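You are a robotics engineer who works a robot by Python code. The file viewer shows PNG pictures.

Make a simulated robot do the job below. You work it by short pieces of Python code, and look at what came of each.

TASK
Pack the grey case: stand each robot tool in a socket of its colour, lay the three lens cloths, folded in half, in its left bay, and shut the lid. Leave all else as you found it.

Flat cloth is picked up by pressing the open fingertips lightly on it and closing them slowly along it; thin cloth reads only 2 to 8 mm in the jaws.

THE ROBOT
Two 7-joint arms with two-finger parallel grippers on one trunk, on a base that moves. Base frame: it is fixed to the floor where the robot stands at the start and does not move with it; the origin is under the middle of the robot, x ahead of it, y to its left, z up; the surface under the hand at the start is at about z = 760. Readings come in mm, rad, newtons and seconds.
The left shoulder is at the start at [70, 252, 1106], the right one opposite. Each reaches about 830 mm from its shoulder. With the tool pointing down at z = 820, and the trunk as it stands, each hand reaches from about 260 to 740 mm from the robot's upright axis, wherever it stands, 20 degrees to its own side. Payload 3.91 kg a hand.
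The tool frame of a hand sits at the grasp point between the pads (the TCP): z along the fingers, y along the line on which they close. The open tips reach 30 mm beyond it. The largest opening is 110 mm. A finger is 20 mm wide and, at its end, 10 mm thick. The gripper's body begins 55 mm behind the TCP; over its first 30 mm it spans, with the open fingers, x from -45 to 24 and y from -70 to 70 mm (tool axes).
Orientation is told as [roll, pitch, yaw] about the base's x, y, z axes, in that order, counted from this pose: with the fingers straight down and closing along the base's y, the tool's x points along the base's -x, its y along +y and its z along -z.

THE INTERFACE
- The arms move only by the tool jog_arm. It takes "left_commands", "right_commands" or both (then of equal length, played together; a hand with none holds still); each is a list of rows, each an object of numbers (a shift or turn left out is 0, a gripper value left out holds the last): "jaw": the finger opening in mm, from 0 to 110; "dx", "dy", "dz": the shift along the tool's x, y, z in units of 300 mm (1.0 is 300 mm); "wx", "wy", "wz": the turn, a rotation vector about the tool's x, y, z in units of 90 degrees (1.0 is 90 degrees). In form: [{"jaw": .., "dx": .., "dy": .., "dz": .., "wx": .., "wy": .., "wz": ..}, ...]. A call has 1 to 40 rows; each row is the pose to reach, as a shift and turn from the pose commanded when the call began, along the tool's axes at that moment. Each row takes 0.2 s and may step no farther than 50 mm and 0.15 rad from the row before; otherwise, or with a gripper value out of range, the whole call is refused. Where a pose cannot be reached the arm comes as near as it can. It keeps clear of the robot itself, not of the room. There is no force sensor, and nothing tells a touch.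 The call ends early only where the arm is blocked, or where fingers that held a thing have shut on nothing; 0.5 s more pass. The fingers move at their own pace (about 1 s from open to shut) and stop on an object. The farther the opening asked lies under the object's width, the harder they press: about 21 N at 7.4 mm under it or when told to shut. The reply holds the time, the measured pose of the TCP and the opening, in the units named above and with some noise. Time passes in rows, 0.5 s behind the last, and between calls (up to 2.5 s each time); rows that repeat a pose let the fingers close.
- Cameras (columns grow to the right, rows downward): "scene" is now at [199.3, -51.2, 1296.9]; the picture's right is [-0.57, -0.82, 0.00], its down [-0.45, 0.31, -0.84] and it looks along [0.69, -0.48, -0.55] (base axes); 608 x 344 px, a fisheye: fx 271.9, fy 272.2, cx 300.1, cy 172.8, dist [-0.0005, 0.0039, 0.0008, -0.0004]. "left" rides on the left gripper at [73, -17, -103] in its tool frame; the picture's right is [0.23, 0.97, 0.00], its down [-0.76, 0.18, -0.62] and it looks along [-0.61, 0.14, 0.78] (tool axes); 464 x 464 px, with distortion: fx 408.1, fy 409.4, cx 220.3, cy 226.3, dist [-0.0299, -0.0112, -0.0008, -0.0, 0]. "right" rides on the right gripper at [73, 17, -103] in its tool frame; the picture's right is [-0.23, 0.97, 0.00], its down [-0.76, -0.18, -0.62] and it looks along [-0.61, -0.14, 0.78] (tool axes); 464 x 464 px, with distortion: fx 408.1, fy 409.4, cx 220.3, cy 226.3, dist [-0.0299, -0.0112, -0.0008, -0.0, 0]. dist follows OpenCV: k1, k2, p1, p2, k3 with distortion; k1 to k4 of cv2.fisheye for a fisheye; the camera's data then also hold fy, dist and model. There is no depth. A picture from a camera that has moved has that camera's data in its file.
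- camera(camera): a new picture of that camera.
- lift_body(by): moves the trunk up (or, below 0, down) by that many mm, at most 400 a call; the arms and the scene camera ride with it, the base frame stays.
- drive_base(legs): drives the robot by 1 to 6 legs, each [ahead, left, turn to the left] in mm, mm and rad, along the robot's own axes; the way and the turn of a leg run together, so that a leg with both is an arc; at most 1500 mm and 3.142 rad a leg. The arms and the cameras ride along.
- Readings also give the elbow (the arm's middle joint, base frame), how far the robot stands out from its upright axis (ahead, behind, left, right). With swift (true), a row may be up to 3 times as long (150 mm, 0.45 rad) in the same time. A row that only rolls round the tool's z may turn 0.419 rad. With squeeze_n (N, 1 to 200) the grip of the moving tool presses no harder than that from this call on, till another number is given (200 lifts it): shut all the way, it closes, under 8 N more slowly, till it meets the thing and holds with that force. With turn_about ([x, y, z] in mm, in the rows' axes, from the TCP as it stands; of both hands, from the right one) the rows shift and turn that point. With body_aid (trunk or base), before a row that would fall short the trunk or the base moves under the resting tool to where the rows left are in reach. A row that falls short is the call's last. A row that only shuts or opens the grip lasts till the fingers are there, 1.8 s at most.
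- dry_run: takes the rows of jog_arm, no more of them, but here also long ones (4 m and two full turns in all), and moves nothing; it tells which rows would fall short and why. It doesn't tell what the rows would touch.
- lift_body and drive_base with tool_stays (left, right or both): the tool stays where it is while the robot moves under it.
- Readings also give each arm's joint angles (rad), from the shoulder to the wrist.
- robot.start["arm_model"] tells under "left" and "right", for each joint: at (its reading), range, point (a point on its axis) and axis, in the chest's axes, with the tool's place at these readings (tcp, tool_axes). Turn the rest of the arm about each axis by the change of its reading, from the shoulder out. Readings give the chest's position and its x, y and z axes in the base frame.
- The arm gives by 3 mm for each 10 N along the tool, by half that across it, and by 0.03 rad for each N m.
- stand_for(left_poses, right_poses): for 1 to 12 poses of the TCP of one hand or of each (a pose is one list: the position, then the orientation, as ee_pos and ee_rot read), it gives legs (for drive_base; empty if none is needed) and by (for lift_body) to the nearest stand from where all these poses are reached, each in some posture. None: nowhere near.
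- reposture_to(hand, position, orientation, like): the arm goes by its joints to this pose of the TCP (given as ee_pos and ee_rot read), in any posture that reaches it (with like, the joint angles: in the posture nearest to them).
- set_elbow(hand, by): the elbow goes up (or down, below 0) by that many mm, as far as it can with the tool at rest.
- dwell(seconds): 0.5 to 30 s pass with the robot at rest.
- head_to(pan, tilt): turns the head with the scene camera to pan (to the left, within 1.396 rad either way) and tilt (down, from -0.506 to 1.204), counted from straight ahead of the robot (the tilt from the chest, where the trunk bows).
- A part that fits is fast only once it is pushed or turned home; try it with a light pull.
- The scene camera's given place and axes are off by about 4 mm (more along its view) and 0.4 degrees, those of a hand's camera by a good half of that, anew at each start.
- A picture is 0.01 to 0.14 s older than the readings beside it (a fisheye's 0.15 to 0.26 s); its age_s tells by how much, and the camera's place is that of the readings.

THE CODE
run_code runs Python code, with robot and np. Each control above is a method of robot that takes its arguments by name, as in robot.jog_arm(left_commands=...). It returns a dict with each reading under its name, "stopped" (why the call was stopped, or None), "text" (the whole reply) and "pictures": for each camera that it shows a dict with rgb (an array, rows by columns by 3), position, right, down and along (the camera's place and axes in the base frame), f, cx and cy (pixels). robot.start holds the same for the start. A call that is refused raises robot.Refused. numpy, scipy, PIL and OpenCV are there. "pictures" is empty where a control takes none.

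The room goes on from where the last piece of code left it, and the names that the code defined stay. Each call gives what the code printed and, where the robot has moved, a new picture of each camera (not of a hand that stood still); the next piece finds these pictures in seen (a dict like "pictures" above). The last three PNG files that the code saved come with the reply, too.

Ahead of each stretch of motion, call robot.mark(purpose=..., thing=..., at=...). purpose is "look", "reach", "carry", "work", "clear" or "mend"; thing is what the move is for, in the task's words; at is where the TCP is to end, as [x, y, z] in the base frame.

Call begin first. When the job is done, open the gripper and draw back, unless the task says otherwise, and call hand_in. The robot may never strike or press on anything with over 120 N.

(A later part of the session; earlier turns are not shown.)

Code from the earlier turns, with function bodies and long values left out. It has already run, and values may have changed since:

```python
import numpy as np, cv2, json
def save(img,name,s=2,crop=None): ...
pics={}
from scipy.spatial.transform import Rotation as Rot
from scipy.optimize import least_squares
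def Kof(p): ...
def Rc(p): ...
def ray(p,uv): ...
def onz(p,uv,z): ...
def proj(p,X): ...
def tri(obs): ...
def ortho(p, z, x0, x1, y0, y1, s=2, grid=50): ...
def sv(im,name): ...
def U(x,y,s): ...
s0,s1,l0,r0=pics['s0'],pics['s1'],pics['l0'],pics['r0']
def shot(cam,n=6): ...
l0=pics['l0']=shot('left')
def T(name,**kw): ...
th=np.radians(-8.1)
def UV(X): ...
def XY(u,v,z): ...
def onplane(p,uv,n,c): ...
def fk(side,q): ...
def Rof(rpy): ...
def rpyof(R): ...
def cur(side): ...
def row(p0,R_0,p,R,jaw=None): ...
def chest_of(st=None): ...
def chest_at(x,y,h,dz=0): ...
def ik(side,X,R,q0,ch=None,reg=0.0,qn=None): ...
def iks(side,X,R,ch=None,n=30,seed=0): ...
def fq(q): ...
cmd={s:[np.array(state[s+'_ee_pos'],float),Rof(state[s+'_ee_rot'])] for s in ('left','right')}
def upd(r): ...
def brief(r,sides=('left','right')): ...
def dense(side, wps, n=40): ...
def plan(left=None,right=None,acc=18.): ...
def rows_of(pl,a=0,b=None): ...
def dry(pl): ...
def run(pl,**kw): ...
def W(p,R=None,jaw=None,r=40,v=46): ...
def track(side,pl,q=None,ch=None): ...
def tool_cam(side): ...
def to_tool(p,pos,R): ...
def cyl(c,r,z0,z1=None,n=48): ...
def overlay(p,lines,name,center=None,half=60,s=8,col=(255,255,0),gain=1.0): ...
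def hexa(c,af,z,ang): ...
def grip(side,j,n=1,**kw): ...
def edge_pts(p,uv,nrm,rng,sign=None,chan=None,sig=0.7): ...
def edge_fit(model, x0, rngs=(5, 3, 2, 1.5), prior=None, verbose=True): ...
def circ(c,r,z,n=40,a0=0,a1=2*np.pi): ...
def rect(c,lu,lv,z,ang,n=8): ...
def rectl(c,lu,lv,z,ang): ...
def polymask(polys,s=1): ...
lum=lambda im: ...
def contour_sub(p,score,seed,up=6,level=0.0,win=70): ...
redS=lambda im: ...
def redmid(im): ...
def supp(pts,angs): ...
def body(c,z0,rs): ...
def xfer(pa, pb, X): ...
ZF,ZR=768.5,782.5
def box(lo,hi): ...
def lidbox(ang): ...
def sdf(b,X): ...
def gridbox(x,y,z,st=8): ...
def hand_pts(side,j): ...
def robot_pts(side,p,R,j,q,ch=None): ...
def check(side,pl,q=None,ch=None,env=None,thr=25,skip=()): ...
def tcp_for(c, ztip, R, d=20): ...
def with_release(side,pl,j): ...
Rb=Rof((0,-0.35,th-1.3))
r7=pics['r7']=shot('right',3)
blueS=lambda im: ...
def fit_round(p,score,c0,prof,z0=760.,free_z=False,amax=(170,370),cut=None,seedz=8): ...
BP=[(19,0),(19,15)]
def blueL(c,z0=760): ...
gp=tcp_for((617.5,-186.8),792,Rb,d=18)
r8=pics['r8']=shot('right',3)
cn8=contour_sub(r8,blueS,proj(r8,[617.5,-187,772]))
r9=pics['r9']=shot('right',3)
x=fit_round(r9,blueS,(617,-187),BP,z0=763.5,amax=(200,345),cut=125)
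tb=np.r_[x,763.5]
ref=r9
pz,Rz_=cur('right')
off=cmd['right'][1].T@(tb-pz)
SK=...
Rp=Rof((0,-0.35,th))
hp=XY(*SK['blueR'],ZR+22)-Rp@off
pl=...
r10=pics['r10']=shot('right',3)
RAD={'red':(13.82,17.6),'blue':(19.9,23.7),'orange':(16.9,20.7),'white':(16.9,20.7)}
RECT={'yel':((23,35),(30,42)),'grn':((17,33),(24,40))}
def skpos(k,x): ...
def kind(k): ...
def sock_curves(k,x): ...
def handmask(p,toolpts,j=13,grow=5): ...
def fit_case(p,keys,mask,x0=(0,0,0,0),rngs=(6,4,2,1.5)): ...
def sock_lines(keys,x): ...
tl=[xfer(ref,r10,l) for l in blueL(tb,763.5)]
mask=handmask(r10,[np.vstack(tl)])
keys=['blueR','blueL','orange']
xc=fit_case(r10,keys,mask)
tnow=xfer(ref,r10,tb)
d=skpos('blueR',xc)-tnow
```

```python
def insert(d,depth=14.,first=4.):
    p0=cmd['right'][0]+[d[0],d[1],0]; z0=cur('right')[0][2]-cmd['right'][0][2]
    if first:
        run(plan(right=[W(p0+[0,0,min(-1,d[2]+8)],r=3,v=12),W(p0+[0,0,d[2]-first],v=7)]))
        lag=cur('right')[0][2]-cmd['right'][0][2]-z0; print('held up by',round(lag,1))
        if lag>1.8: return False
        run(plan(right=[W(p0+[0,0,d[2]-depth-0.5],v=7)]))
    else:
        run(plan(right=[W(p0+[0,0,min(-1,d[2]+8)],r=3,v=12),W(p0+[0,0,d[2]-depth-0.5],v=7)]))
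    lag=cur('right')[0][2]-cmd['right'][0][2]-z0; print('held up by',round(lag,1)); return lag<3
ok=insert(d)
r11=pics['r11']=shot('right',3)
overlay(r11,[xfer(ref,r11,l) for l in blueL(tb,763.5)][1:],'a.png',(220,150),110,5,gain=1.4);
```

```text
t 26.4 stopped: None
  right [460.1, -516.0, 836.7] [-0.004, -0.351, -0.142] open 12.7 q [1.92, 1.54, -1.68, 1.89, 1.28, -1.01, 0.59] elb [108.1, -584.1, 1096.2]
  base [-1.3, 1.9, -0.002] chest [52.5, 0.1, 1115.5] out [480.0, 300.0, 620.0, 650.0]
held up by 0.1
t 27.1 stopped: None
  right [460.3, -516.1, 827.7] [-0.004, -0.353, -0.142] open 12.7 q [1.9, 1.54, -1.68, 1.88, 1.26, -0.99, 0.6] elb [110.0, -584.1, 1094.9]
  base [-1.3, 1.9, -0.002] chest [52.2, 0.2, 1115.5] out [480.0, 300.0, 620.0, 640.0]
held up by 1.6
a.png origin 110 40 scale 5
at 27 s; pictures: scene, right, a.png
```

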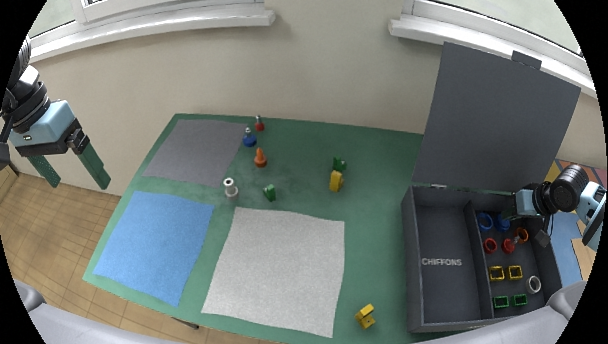

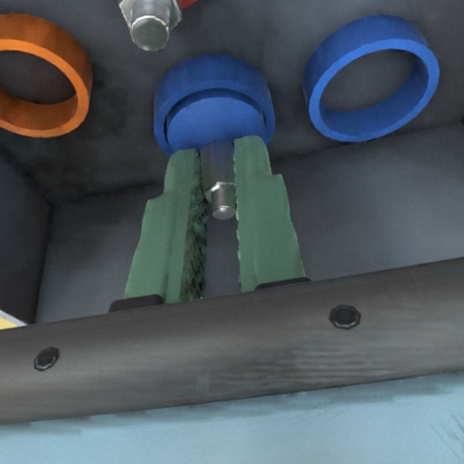

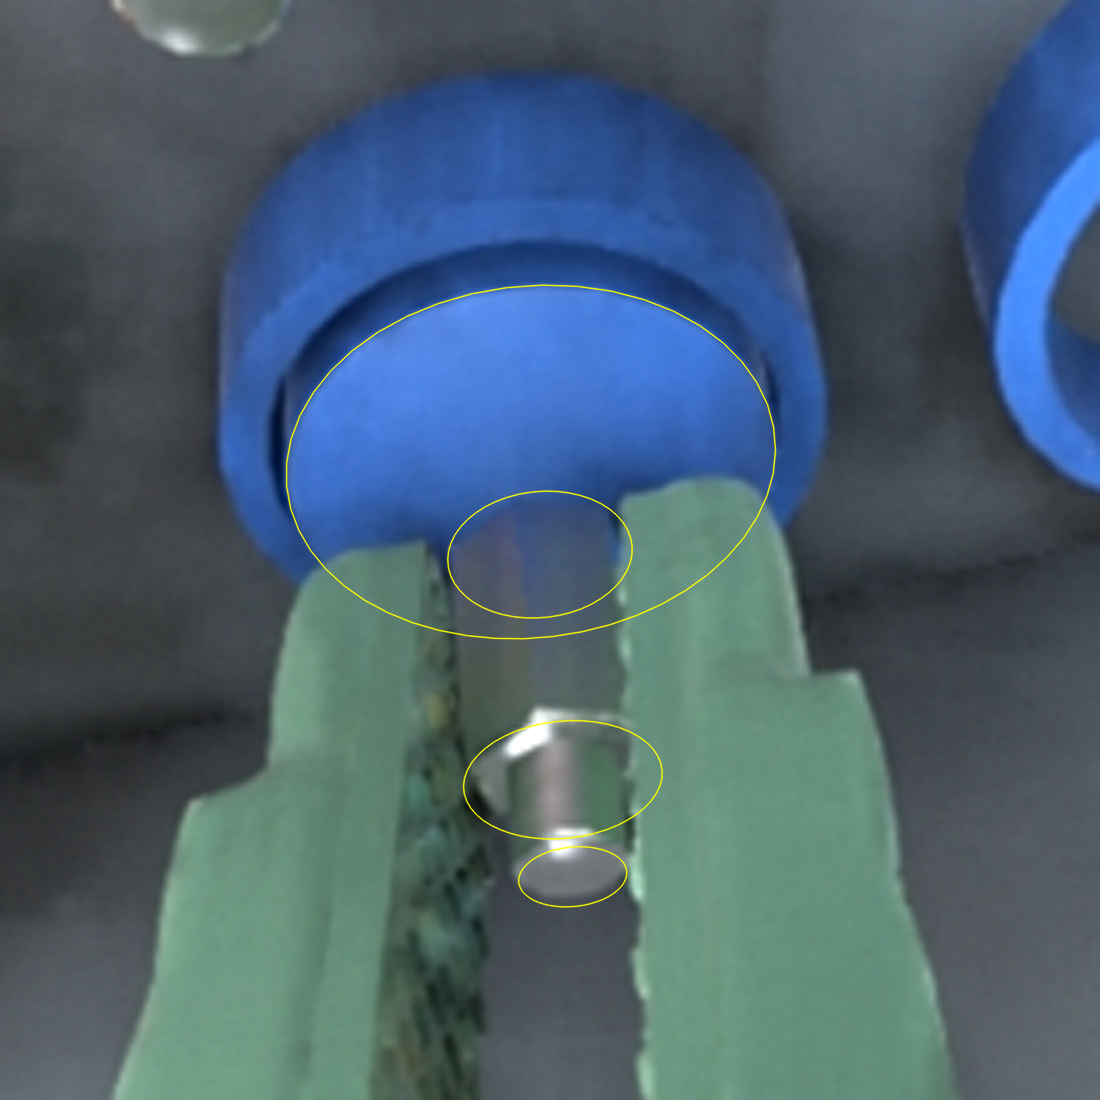

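```python
s2=pics['s2']=shot('scene',8)
def orth_multi(c,pl_,z=760,h=45,s=6.5):
    return np.hstack([ortho(p,z,c[0]-h,c[0]+h,c[1]-h,c[1]+h,s,grid=20) for p in pl_])
sv(np.vstack([orth_multi((615,-92),[l0,s2,s0]),orth_multi((678,-103),[l0,s2,s0])]),'a.png')
sv(np.vstack([orth_multi((585,70),[l0,s2,s0]),np.hstack([orth_multi((298,-120),[s2],z=z) for z in (760,775,805)])]),'b.png')
```

```text
at 27 s; pictures: a.png, b.png
```

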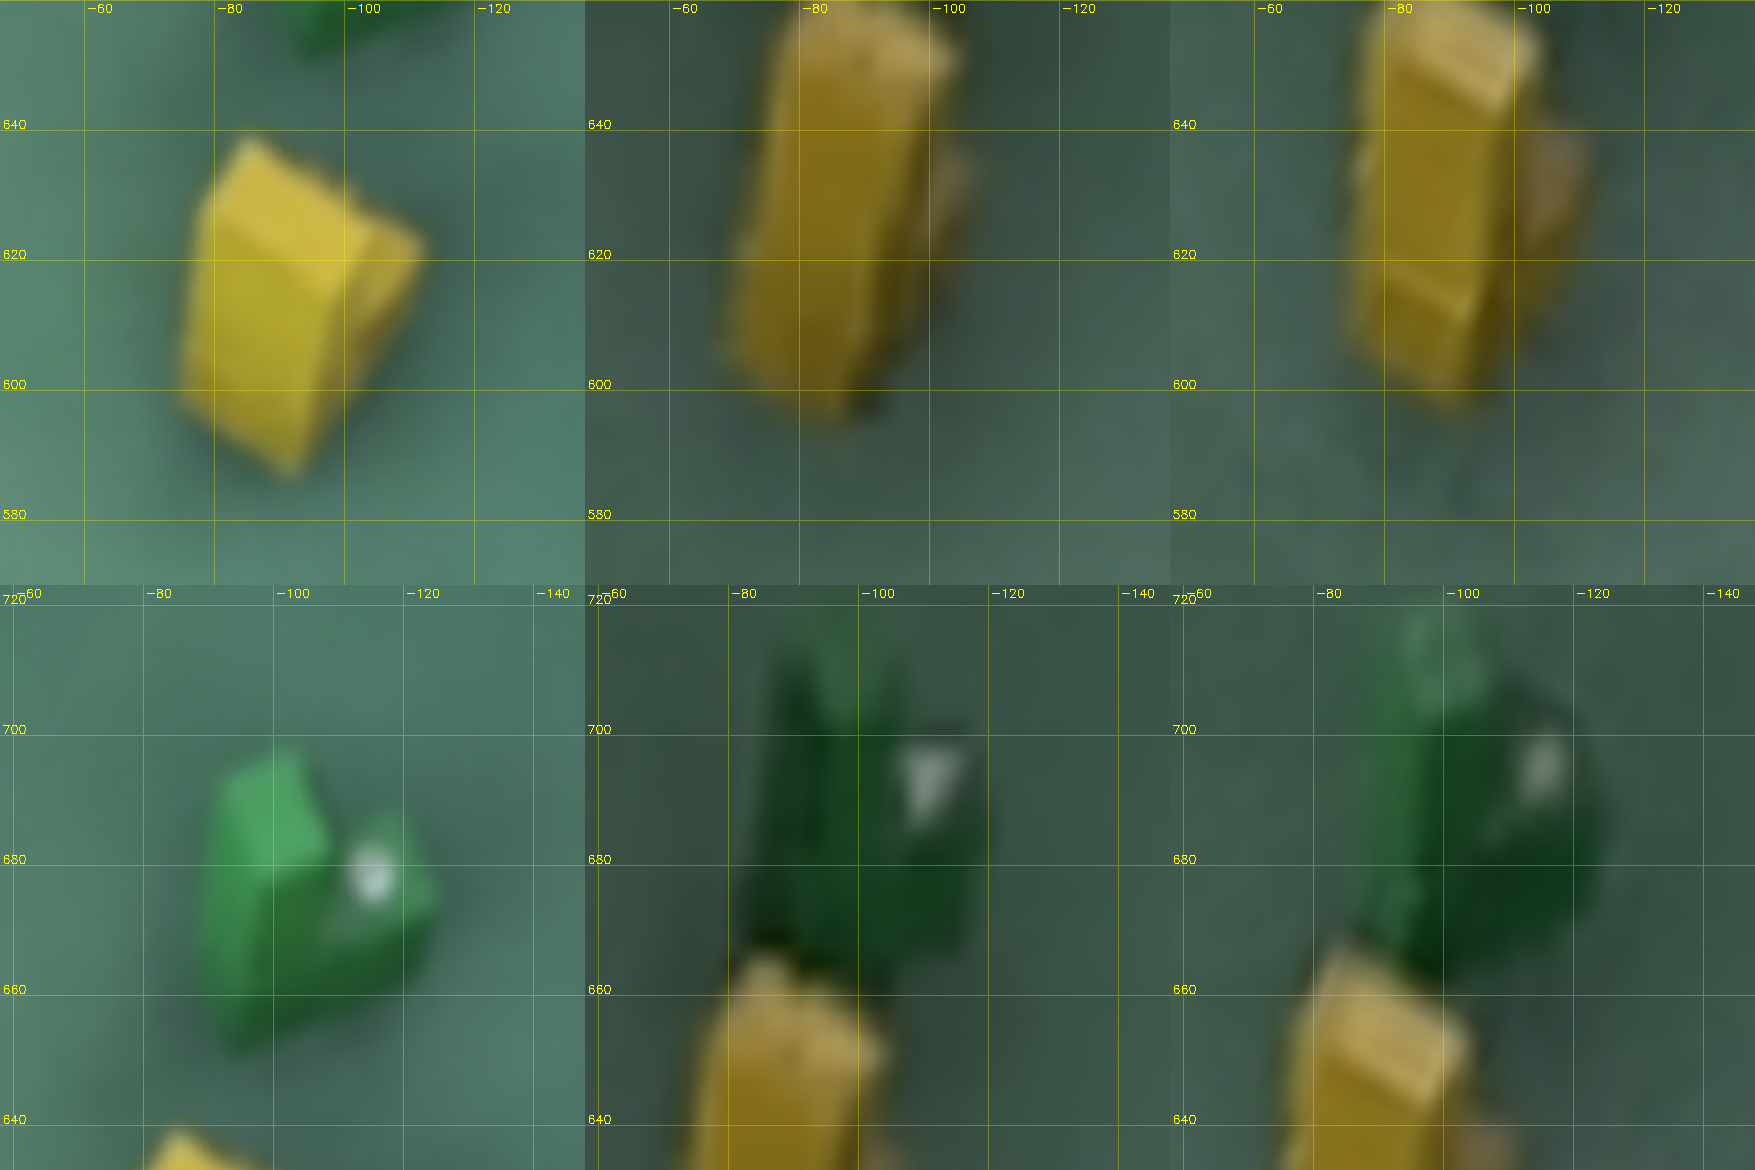

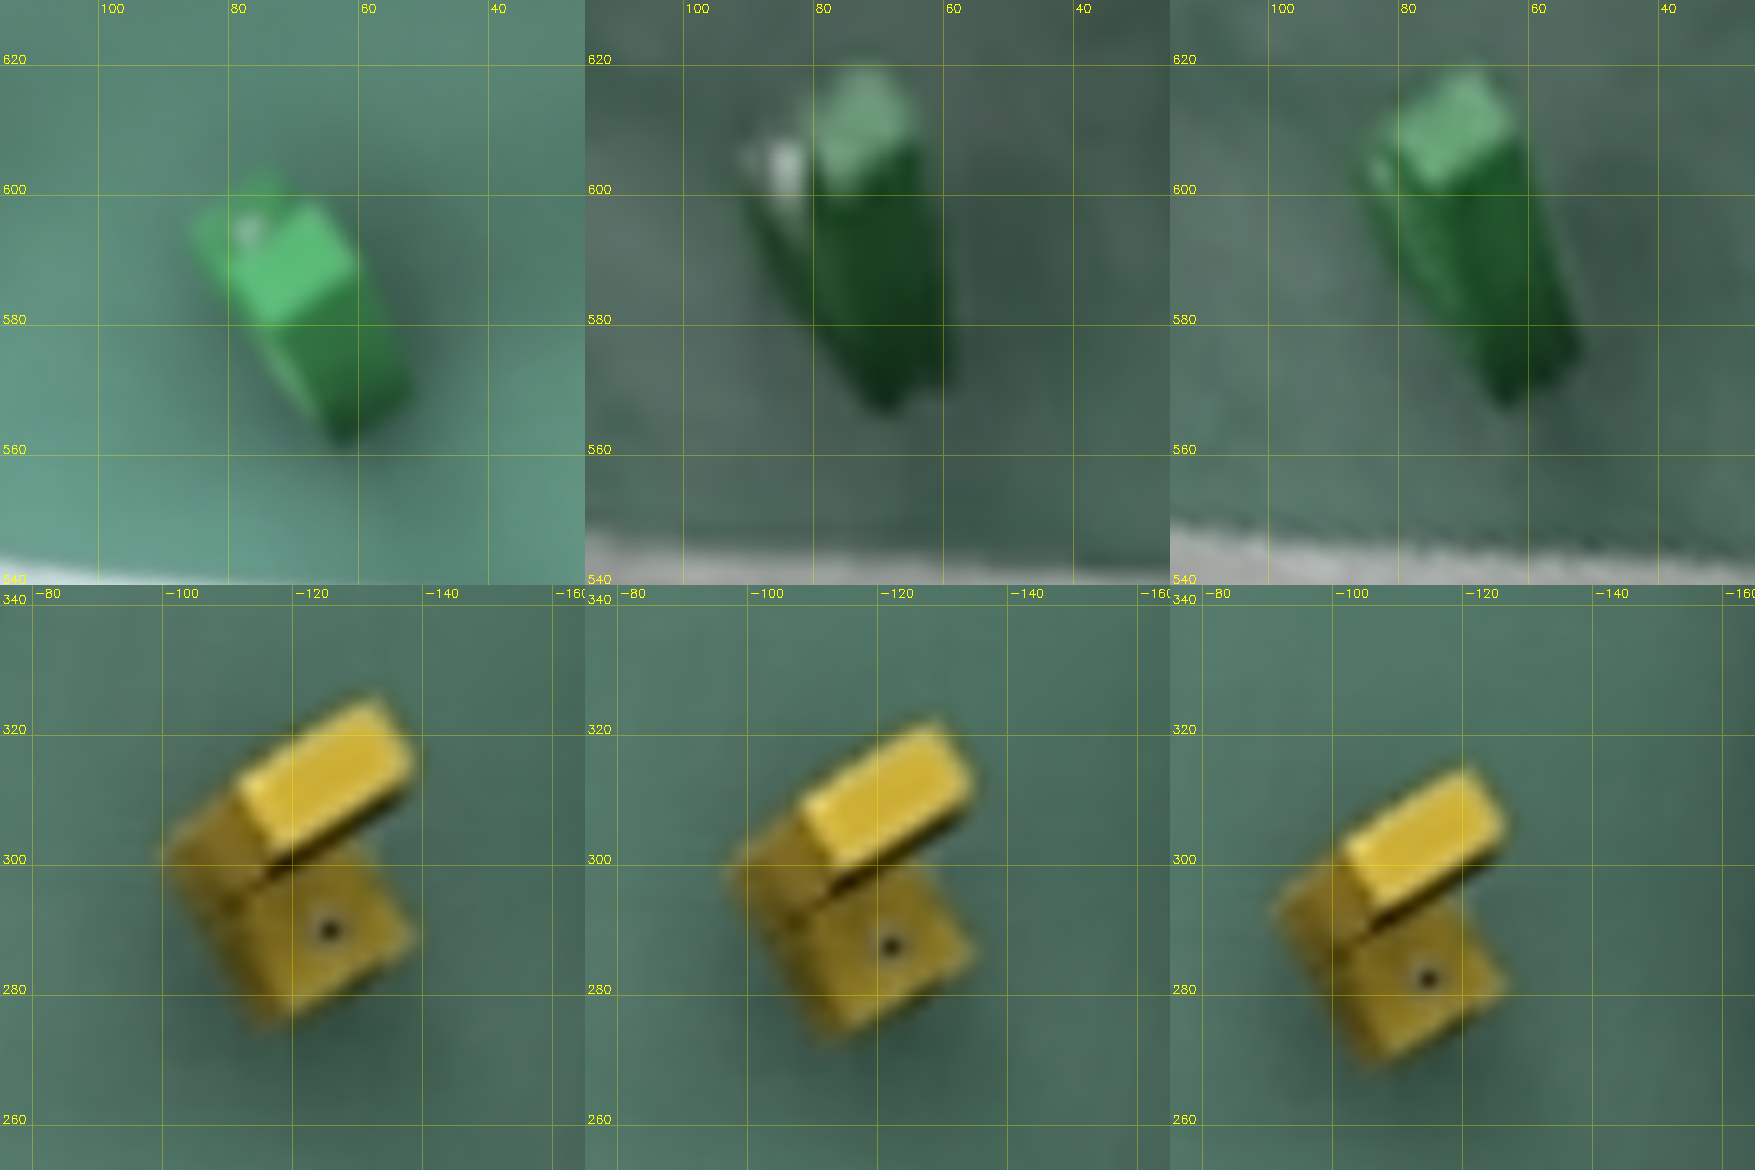

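```python
p=cmd['right'][0].copy()
robot.mark(purpose="clear", thing="blue robot tool", at=p.tolist())
grip('right',30)
Ry=Rof((0,0,np.radians(59))); gy=np.array([597,-88,816.])
robot.mark(purpose="reach", thing="far yellow robot tool", at=gy.tolist())
pl=plan(right=[W(p+[-10,2,78],r=35),W(XY(495,-200,915),Rof((0,-0.1,0.55)),jaw=32,r=80),W(XY(590,-30,900),Ry,r=30),W(gy+[-4,-6,55],Ry)])
check('right',pl)
if dry(pl): run(pl)
r12=pics['r12']=shot('right',3)
def Lboxes(x,dim):
    # x: cx,cy,z0,heading ; dim: L,W,hb,t,H  (centre = base centre)
    L_,Wd,hb,t,H=dim; a=x[3]; Rm=Rot.from_euler('z',a).as_matrix(); c=np.array(x[:3],float)
    return [(c+Rm@[0,0,hb/2],Rm,np.array([L_/2,Wd/2,hb/2])),(c+Rm@[-L_/2+t/2,0,(H+hb)/2],Rm,np.array([t/2,Wd/2,(H-hb)/2]))]
def Ledges(x,dim):
    L_,Wd,hb,t,H=dim; a=x[3]; Rm=Rot.from_euler('z',a).as_matrix(); c=np.array(x[:3],float)
    pr=[(-L_/2,0),(L_/2,0),(L_/2,hb),(-L_/2+t,hb),(-L_/2+t,H),(-L_/2,H)]
    E=[]
    for i in range(6):
        a_,b_=pr[i],pr[(i+1)%6]
        for s_ in (-1,1): E.append(np.array([[a_[0],s_*Wd/2,a_[1]],[b_[0],s_*Wd/2,b_[1]]]))
        E.append(np.array([[a_[0],-Wd/2,a_[1]],[a_[0],Wd/2,a_[1]]]))
    return [e@Rm.T+c for e in E]
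def visible(p,X,boxes):
    d=p['position']-X; d/=np.linalg.norm(d,axis=1)[:,None]; ok=np.ones(len(X),bool)
    for t in np.arange(0.6,70,0.6):
        for b in boxes: ok&=sdf(b,X+d*t)>-0.05
    return ok
def Lsamples(x,dim,n=7):
    t=np.linspace(0.15,0.85,n)[:,None]; E=Ledges(x,dim)
    return np.vstack([e[0]*(1-t)+e[1]*t for e in E]),np.vstack([np.tile((e[1]-e[0])/np.linalg.norm(e[1]-e[0]),(n,1)) for e in E])
def Llines(p,x,dim):
    B=Lboxes(x,dim); o=[]
    for e in Ledges(x,dim):
        t=np.linspace(0,1,21)[:,None]; X=e[0]*(1-t)+e[1]*t; v=visible(p,X,B)
        if v.sum()>3: o.append(X[v])
    return o
DY=[32,20,18,10,50.]
xy1=[606,-93.5,763,np.radians(-31)]
overlay(r12,Llines(r12,xy1,DY),'a.png',np.r_[xy1[:2],785],80,7,col=(255,0,255));
```

```text
t 27.7 stopped: None
  right [460.2, -515.9, 826.7] [-0.004, -0.353, -0.142] open 29.8 q [1.89, 1.53, -1.69, 1.88, 1.26, -0.98, 0.6] elb [110.0, -584.1, 1094.9]
  base [-1.3, 1.9, -0.002] chest [52.5, 0.1, 1115.5] out [480.0, 300.0, 620.0, 640.0]
right end q [2.02, 0.32, -1.6, 1.29, 1.52, -1.5, -0.06] elbow [ 394.3 -329.2 1083.2] margin 0.41 err 0.0 close: {('body', 'lid'): (12, 9)}
15 rows; dry: every row is in reach
t 31.2 stopped: None
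  right [593.0, -93.1, 870.9] [0.0, 0.003, 1.032] open 32.9 q [2.04, 0.32, -1.65, 1.28, 1.56, -1.48, -0.06] elb [395.0, -327.0, 1091.0]
  base [-1.3, 1.9, -0.002] chest [52.4, 0.1, 1116.1] out [650.0, 300.0, 620.0, 400.0]
a.png origin 118 42 scale 7
at 31 s; pictures: scene, right, a.png
```

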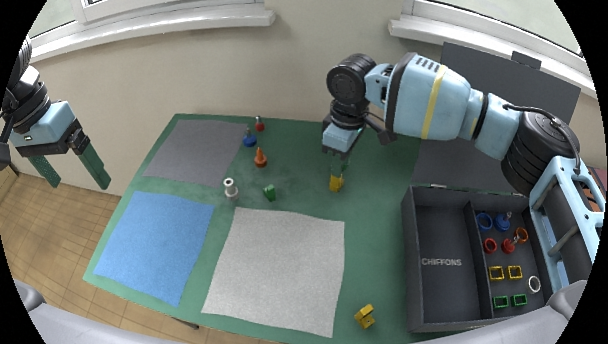

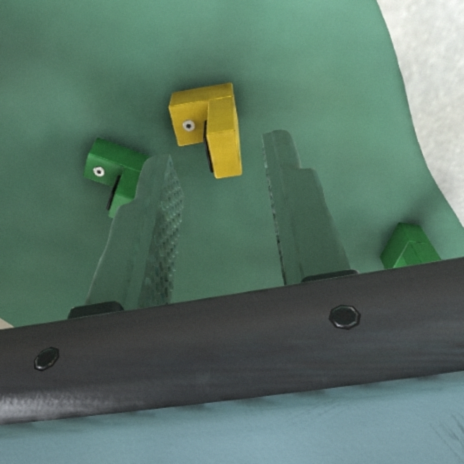

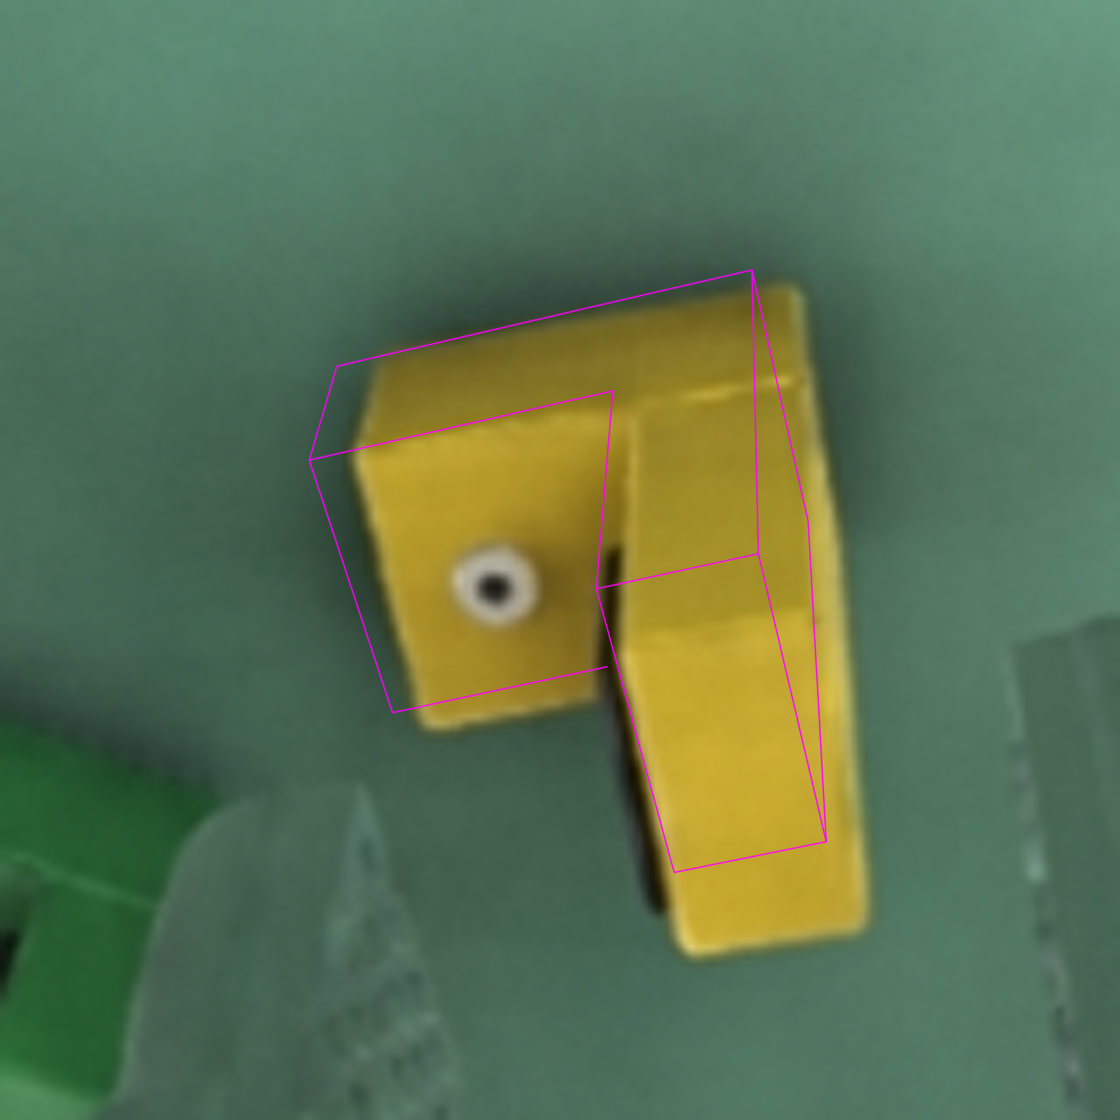

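```python
def Lcorner(x,dim,name):
    L_,Wd,hb,t,H=dim; Rm=Rot.from_euler('z',x[3]).as_matrix()
    pr={'a':(-L_/2,0),'b':(L_/2,0),'c':(L_/2,hb),'d':(-L_/2+t,hb),'e':(-L_/2+t,H),'f':(-L_/2,H),'g':(-L_/2,hb)}[name[0]]
    return np.array(x[:3])+Rm@[pr[0],(1 if name[1]=='+' else -1)*Wd/2,pr[1]]
def O(x,y,o,s): return (o[0]+(x+.5)/s-.5,o[1]+(y+.5)/s-.5)
o=(118,42)
obs={'b-':(385,350),'a-':(803,282),'c-':(353,452),'c+':(424,733),'e-':(619,645),'f-':(818,610),'f+':(871,933),'e+':(680,962),'g-':(808,378)}
def res(y):
    x=[y[0],y[1],762.5,y[2]]; return np.concatenate([proj(r12,Lcorner(x,y[3:],k))-O(*v,o,7) for k,v in obs.items()])
s=least_squares(res,[606,-93.5,-0.54,*DY]); print(np.round(s.x,2).tolist(),np.round(s.fun,1))
xy1=[s.x[0],s.x[1],762.5,s.x[2]]; DY=s.x[3:]
overlay(r12,Llines(r12,xy1,DY),'a.png',np.r_[xy1[:2],785],80,7,col=(255,0,255));
DG=[30,14,18,10,45.]; xg2=[665,-105,762.5,np.radians(-68)]
overlay(r12,Llines(r12,xg2,DG),'b.png',np.r_[xg2[:2],785],60,9,col=(255,0,255),gain=1.5);
```

```text
[604.56, -90.56, -0.61, 31.84, 22.0, 19.56, 12.11, 56.43] [-0.5  0.  -0.3 -0.1  0.3 -0.1  0.2  0.1 -0.2 -0.2  0.5  0.3 -0.1  0.1  0.2 -0.2 -0.1  0.1]
a.png origin 124 44 scale 7
b.png origin 47 119 scale 9
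at 31 s; pictures: a.png, b.png
```

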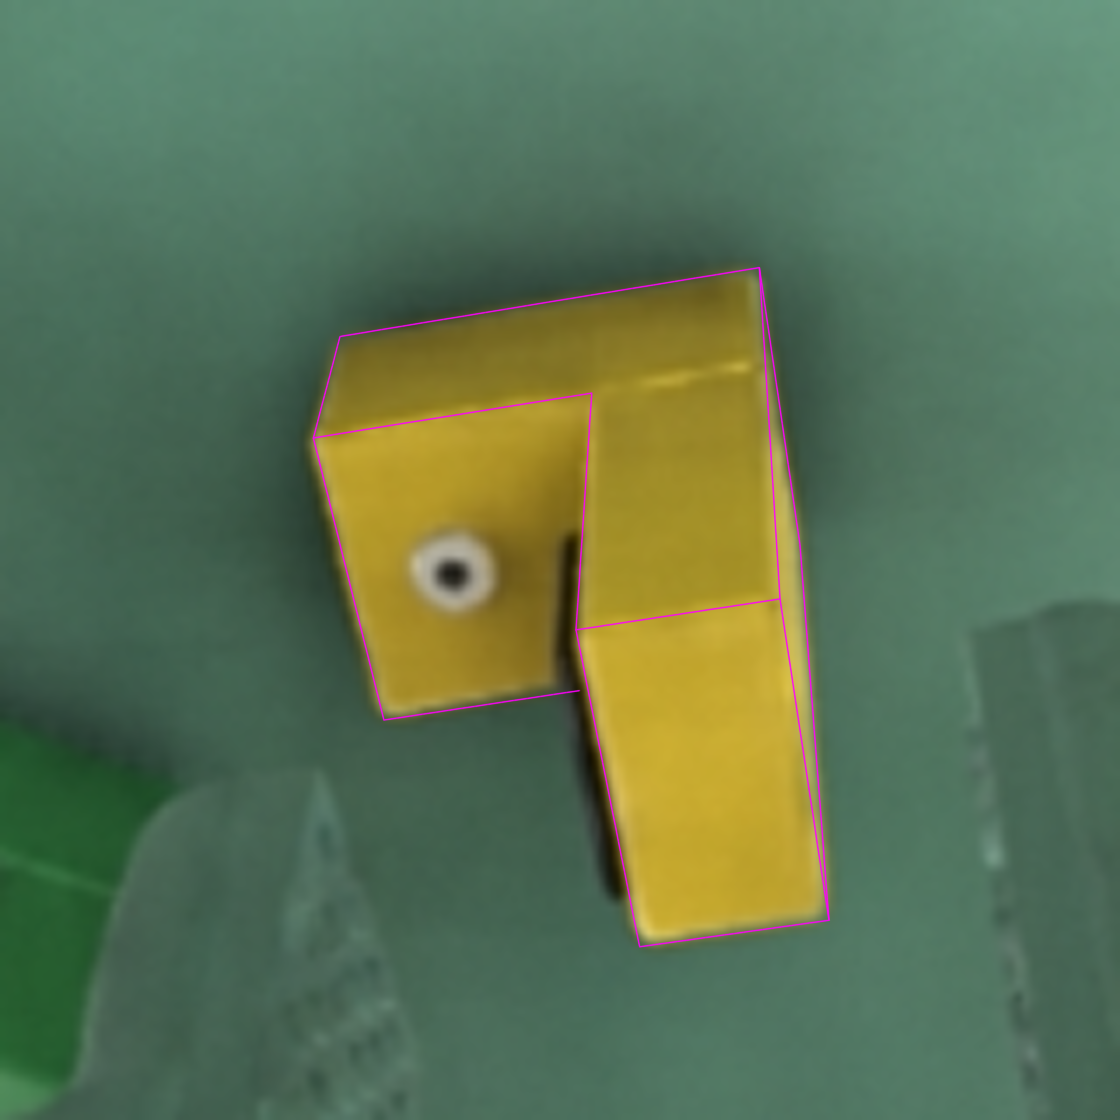

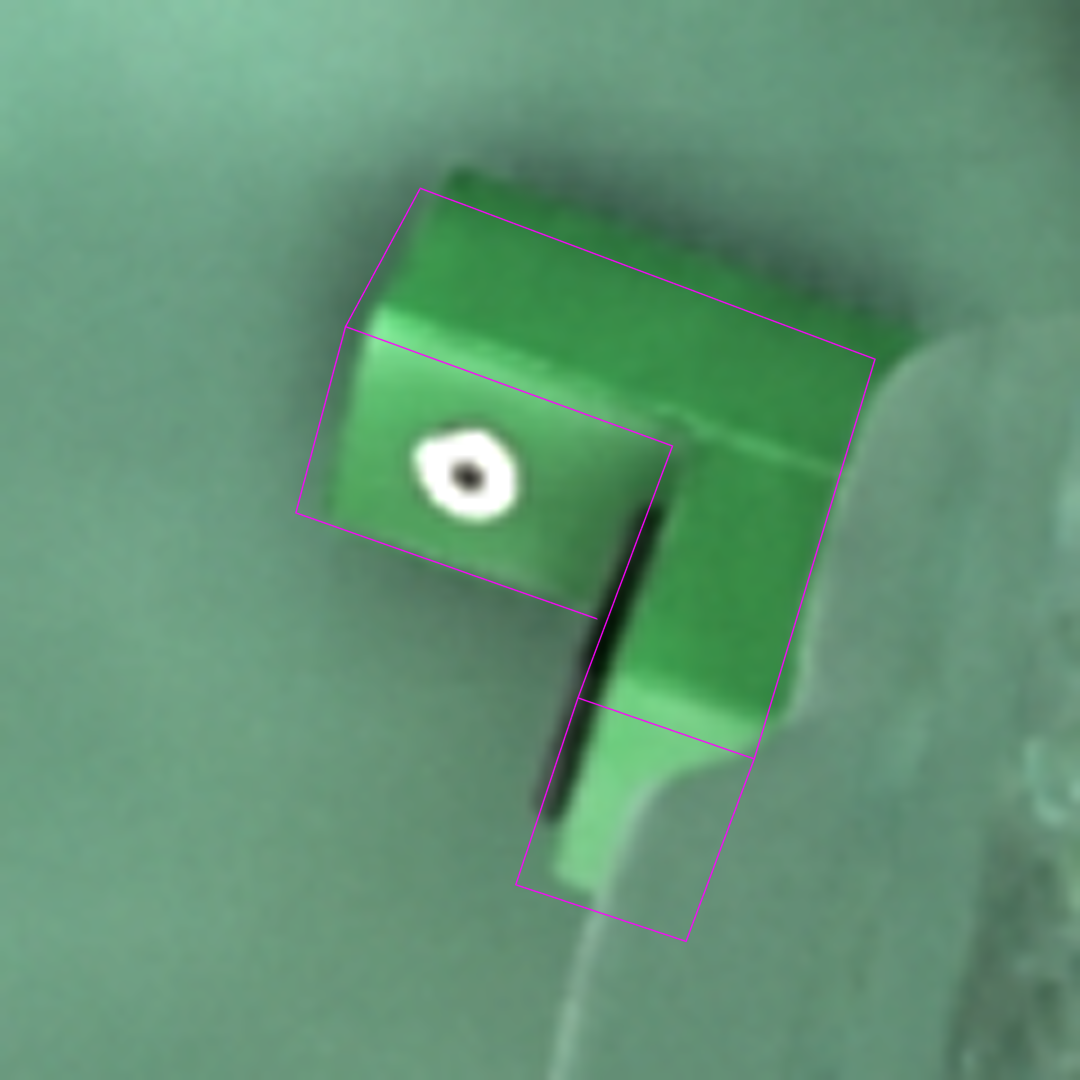

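```python
DY=[32,22,20,12,56.]
def fit_L(p,x0,dim,mask=None,free_z=True,rngs=(5,3,2,1.5),zprior=None):
    X,Tn=Lsamples(x0,dim); v=visible(p,X,Lboxes(x0,dim))
    def model(y):
        x=[y[0],y[1],y[2] if free_z else x0[2],y[3]]; X,Tn=Lsamples(x,dim); return [(p,X[v],Tn[v],mask,None,None)]
    y=edge_fit(model,x0,rngs,prior=lambda y:np.array([(y[2]-x0[2])*(0.02 if free_z else 1)]))
    print('L fit',np.round(y,3).tolist()); return y
xy1=fit_L(r12,np.array([604.56,-90.56,762.3,-0.61]),DY,rngs=(2,1.5))
hd=xy1[3]; uc=xy1[:2]-9.6*np.array([np.cos(hd),np.sin(hd)])
gy=np.r_[uc,822]; Ry=Rof((0,0,hd+np.pi/2))
pl=plan(right=[W(gy+[0,0,32],Ry,r=8,v=18),W(gy,v=16)]); check('right',pl); run(pl)
r13=pics['r13']=shot('right',3)
x13=fit_L(r13,xy1,DY,handmask(r13,[],32,2))
a=overlay(r13,Llines(r13,x13,DY),None,np.r_[xy1[:2],795],90,5,col=(255,0,255))
off=Ry.T@(np.r_[x13[:2]-9.6*np.array([np.cos(x13[3]),np.sin(x13[3])]),0]-np.r_[cur('right')[0][:2],0]); print('upright in hand',off)
if np.abs(off).max()<3.5:
    grip('right',0,squeeze_n=20)
    r14=pics['r14']=shot('right',3)
    x14=fit_L(r14,x13,DY,handmask(r14,[],13,2),free_z=False)
    b=overlay(r14,Llines(r14,x14,DY),None,np.r_[xy1[:2],795],90,5,col=(255,0,255)); a=np.hstack([a,b])
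sv(a,'a.png')
```

```text
n 82 med res 0.31
L fit [604.649, -90.691, 762.232, -0.612]
right end q [1.97, 0.27, -1.68, 1.21, 1.52, -1.4, -0.01] elbow [ 395.8 -313.4 1065.4] margin 0.54 err 0.0 close: {}
t 32.3 stopped: None
  right [596.8, -84.7, 822.2] [0.0, 0.004, 0.963] open 32.9 q [1.96, 0.27, -1.66, 1.21, 1.5, -1.41, -0.02] elb [394.9, -312.8, 1063.0]
  base [-1.3, 1.9, -0.002] chest [52.5, 0.2, 1116.1] out [650.0, 300.0, 620.0, 380.0]
n 69 med res 0.28
L fit [605.592, -91.177, 761.369, -0.608]
upright in hand [ 0.3 -1.3  0. ]
t 32.8 stopped: None
  right [596.8, -84.8, 822.2] [0.0, 0.002, 0.955] open 13.3 q [1.96, 0.27, -1.66, 1.21, 1.5, -1.41, -0.01] elb [394.9, -312.8, 1063.0]
  base [-1.3, 1.9, -0.002] chest [52.4, 0.1, 1116.1] out [650.0, 300.0, 620.0, 380.0]
n 26 med res 0.53
L fit [604.238, -90.835, 761.369, -0.657]
at 33 s; pictures: scene, right, a.png
```

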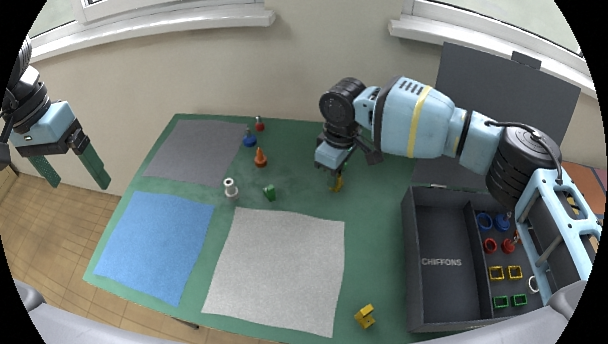

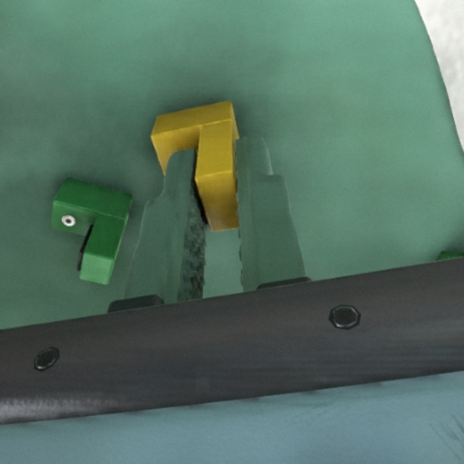

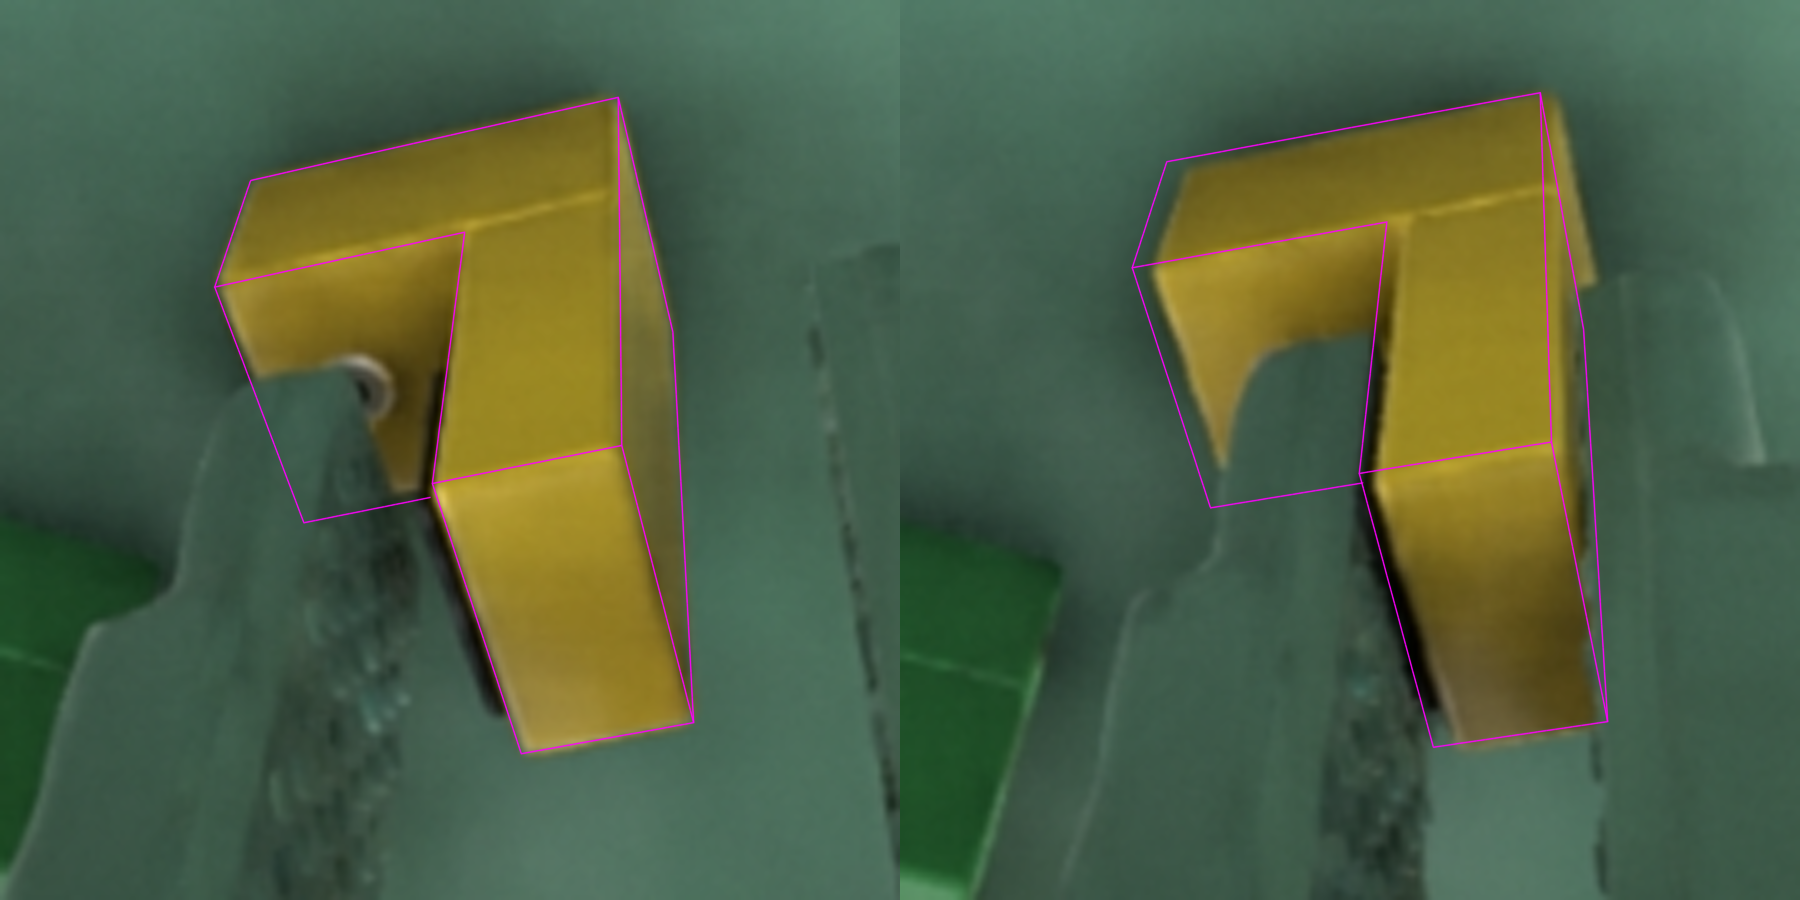

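```python
def best_L(p,x0,dim,mask,R,shifts=(-1,0,1,2,3)):
    # try starts along the closing direction; keep the one with strongest edges
    bs=None
    import io,contextlib
    for sft in shifts:
        xs=np.array(x0,float); xs[:2]+=R[:2,1]*sft
        with contextlib.redirect_stdout(io.StringIO()): y=fit_L(p,xs,dim,mask,free_z=False,rngs=(2,1.5,1))
        X,Tn=Lsamples(y,dim); v=visible(p,X,Lboxes(y,dim)); uv=proj(p,X[v]); tg=proj(p,X[v]+.1*Tn[v])-uv; tg/=np.linalg.norm(tg,axis=1)[:,None]
        d,ok,b=edge_pts(p,uv,np.c_[tg[:,1],-tg[:,0]],1.0); ii=np.clip(np.round(uv).astype(int),0,463); ok&=~mask[ii[:,1],ii[:,0]]
        sc=(np.sqrt(b)*ok).sum()
        if bs is None or sc>bs[0]: bs=(sc,y)
    print('best',round(bs[0]),np.round(bs[1],3).tolist()); return bs[1]
x13[2]=761.7
x14=best_L(r14,x13,DY,handmask(r14,[],13,1),Ry)
a=overlay(r14,Llines(r14,x14,DY),None,np.r_[xy1[:2],795],90,5,col=(255,0,255))
xg2=fit_L(r14,np.array([664,-104,761.7,np.radians(-68)]),[30,16,18,10,45.],handmask(r14,[],13,2),free_z=False)
b=overlay(r14,Llines(r14,xg2,[30,16,18,10,45.]),'b.png',np.r_[xg2[:2],785],60,8,col=(255,0,255),gain=1.4)
sv(a,'a.png')
```

```text
best 190 [602.999, -89.563, 761.7, -0.611]
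n 54 med res 0.42
L fit [663.628, -103.69, 761.7, -1.197]
b.png origin 25 169 scale 8
at 33 s; pictures: b.png, a.png
```

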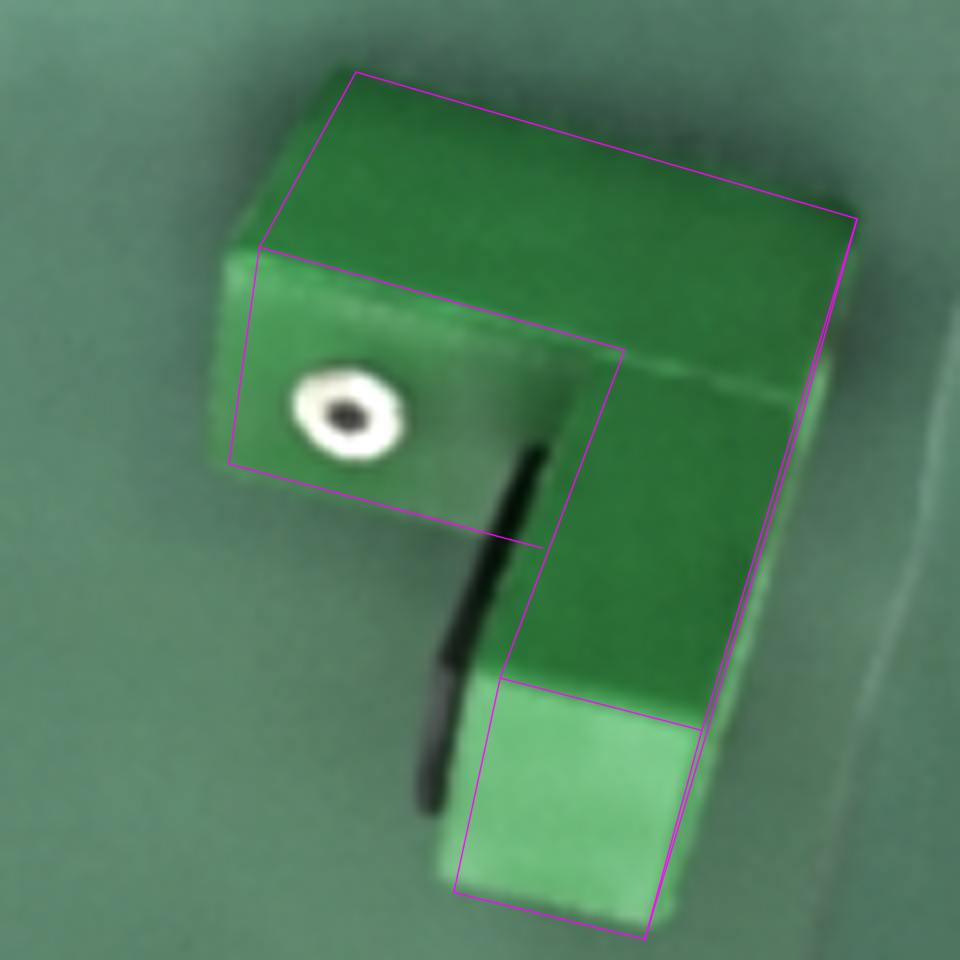

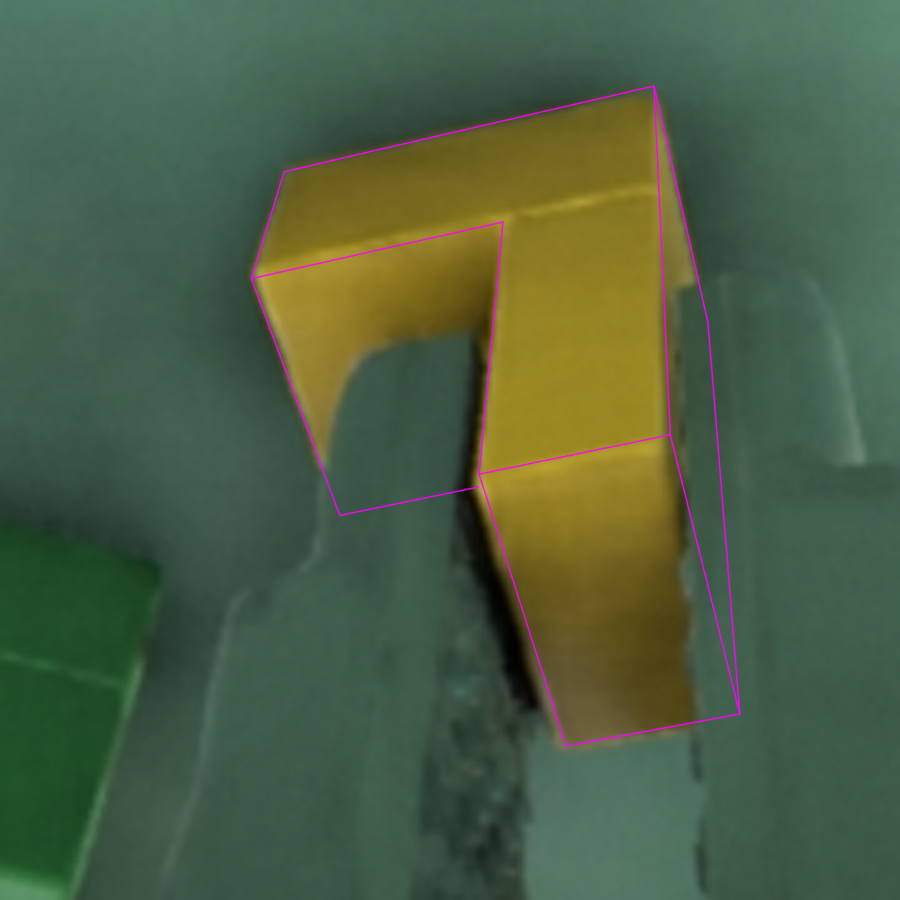

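```python
ref=r14; tb=np.array(x14[:3]); xt=x14.copy()
def hover_for(k,Rp,h=20):
    pz,Rm=cur('right'); off=cmd['right'][1].T@(tb-pz); print('tool in hand',off)
    return XY(*SK[k],ZR+h)-Rp@off
Rp=Rof((0,0,th)); hp=hover_for('yelR',Rp)
robot.mark(purpose="carry", thing="yellow robot tool to a yellow socket", at=(hp-[0,0,34]).tolist())
pl=plan(right=[W(gy+[-5,0,65],r=25),W(XY(490,-70,920),Rof((0,0,0.7)),r=70),W(hp+[0,10,58],Rp,r=35),W(hp,Rp)])
check('right',pl)
if dry(pl): run(pl)
r15=pics['r15']=shot('right',3)
tl=[xfer(ref,r15,l) for l in Llines(ref,xt,DY)]
keys=['yelR','yelL','redL','white','orange']
overlay(r15,tl+[(l,(0,255,255)) for l in sock_lines(keys,np.zeros(4))],'a.png',(232,150),232,3.3,col=(255,0,255));
```

```text
tool in hand [ 0.3 -7.8 60.5]
right end q [2.05, 1.73, -1.72, 2.14, 1.48, -1.42, 0.55] elbow [  46.1 -585.3 1102.6] margin 0.27 err 0.0 close: {}
16 rows; dry: every row is in reach
t 36.5 stopped: None
  right [335.8, -491.4, 862.8] [-0.002, -0.002, -0.139] open 13.3 q [2.05, 1.73, -1.72, 2.14, 1.48, -1.42, 0.55] elb [46.0, -585.0, 1101.9]
  base [-1.3, 1.9, -0.002] chest [52.3, -0.2, 1115.5] out [450.0, 300.0, 620.0, 650.0]
a.png origin 0 0 scale 3.3
at 36 s; pictures: scene, right, a.png
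```

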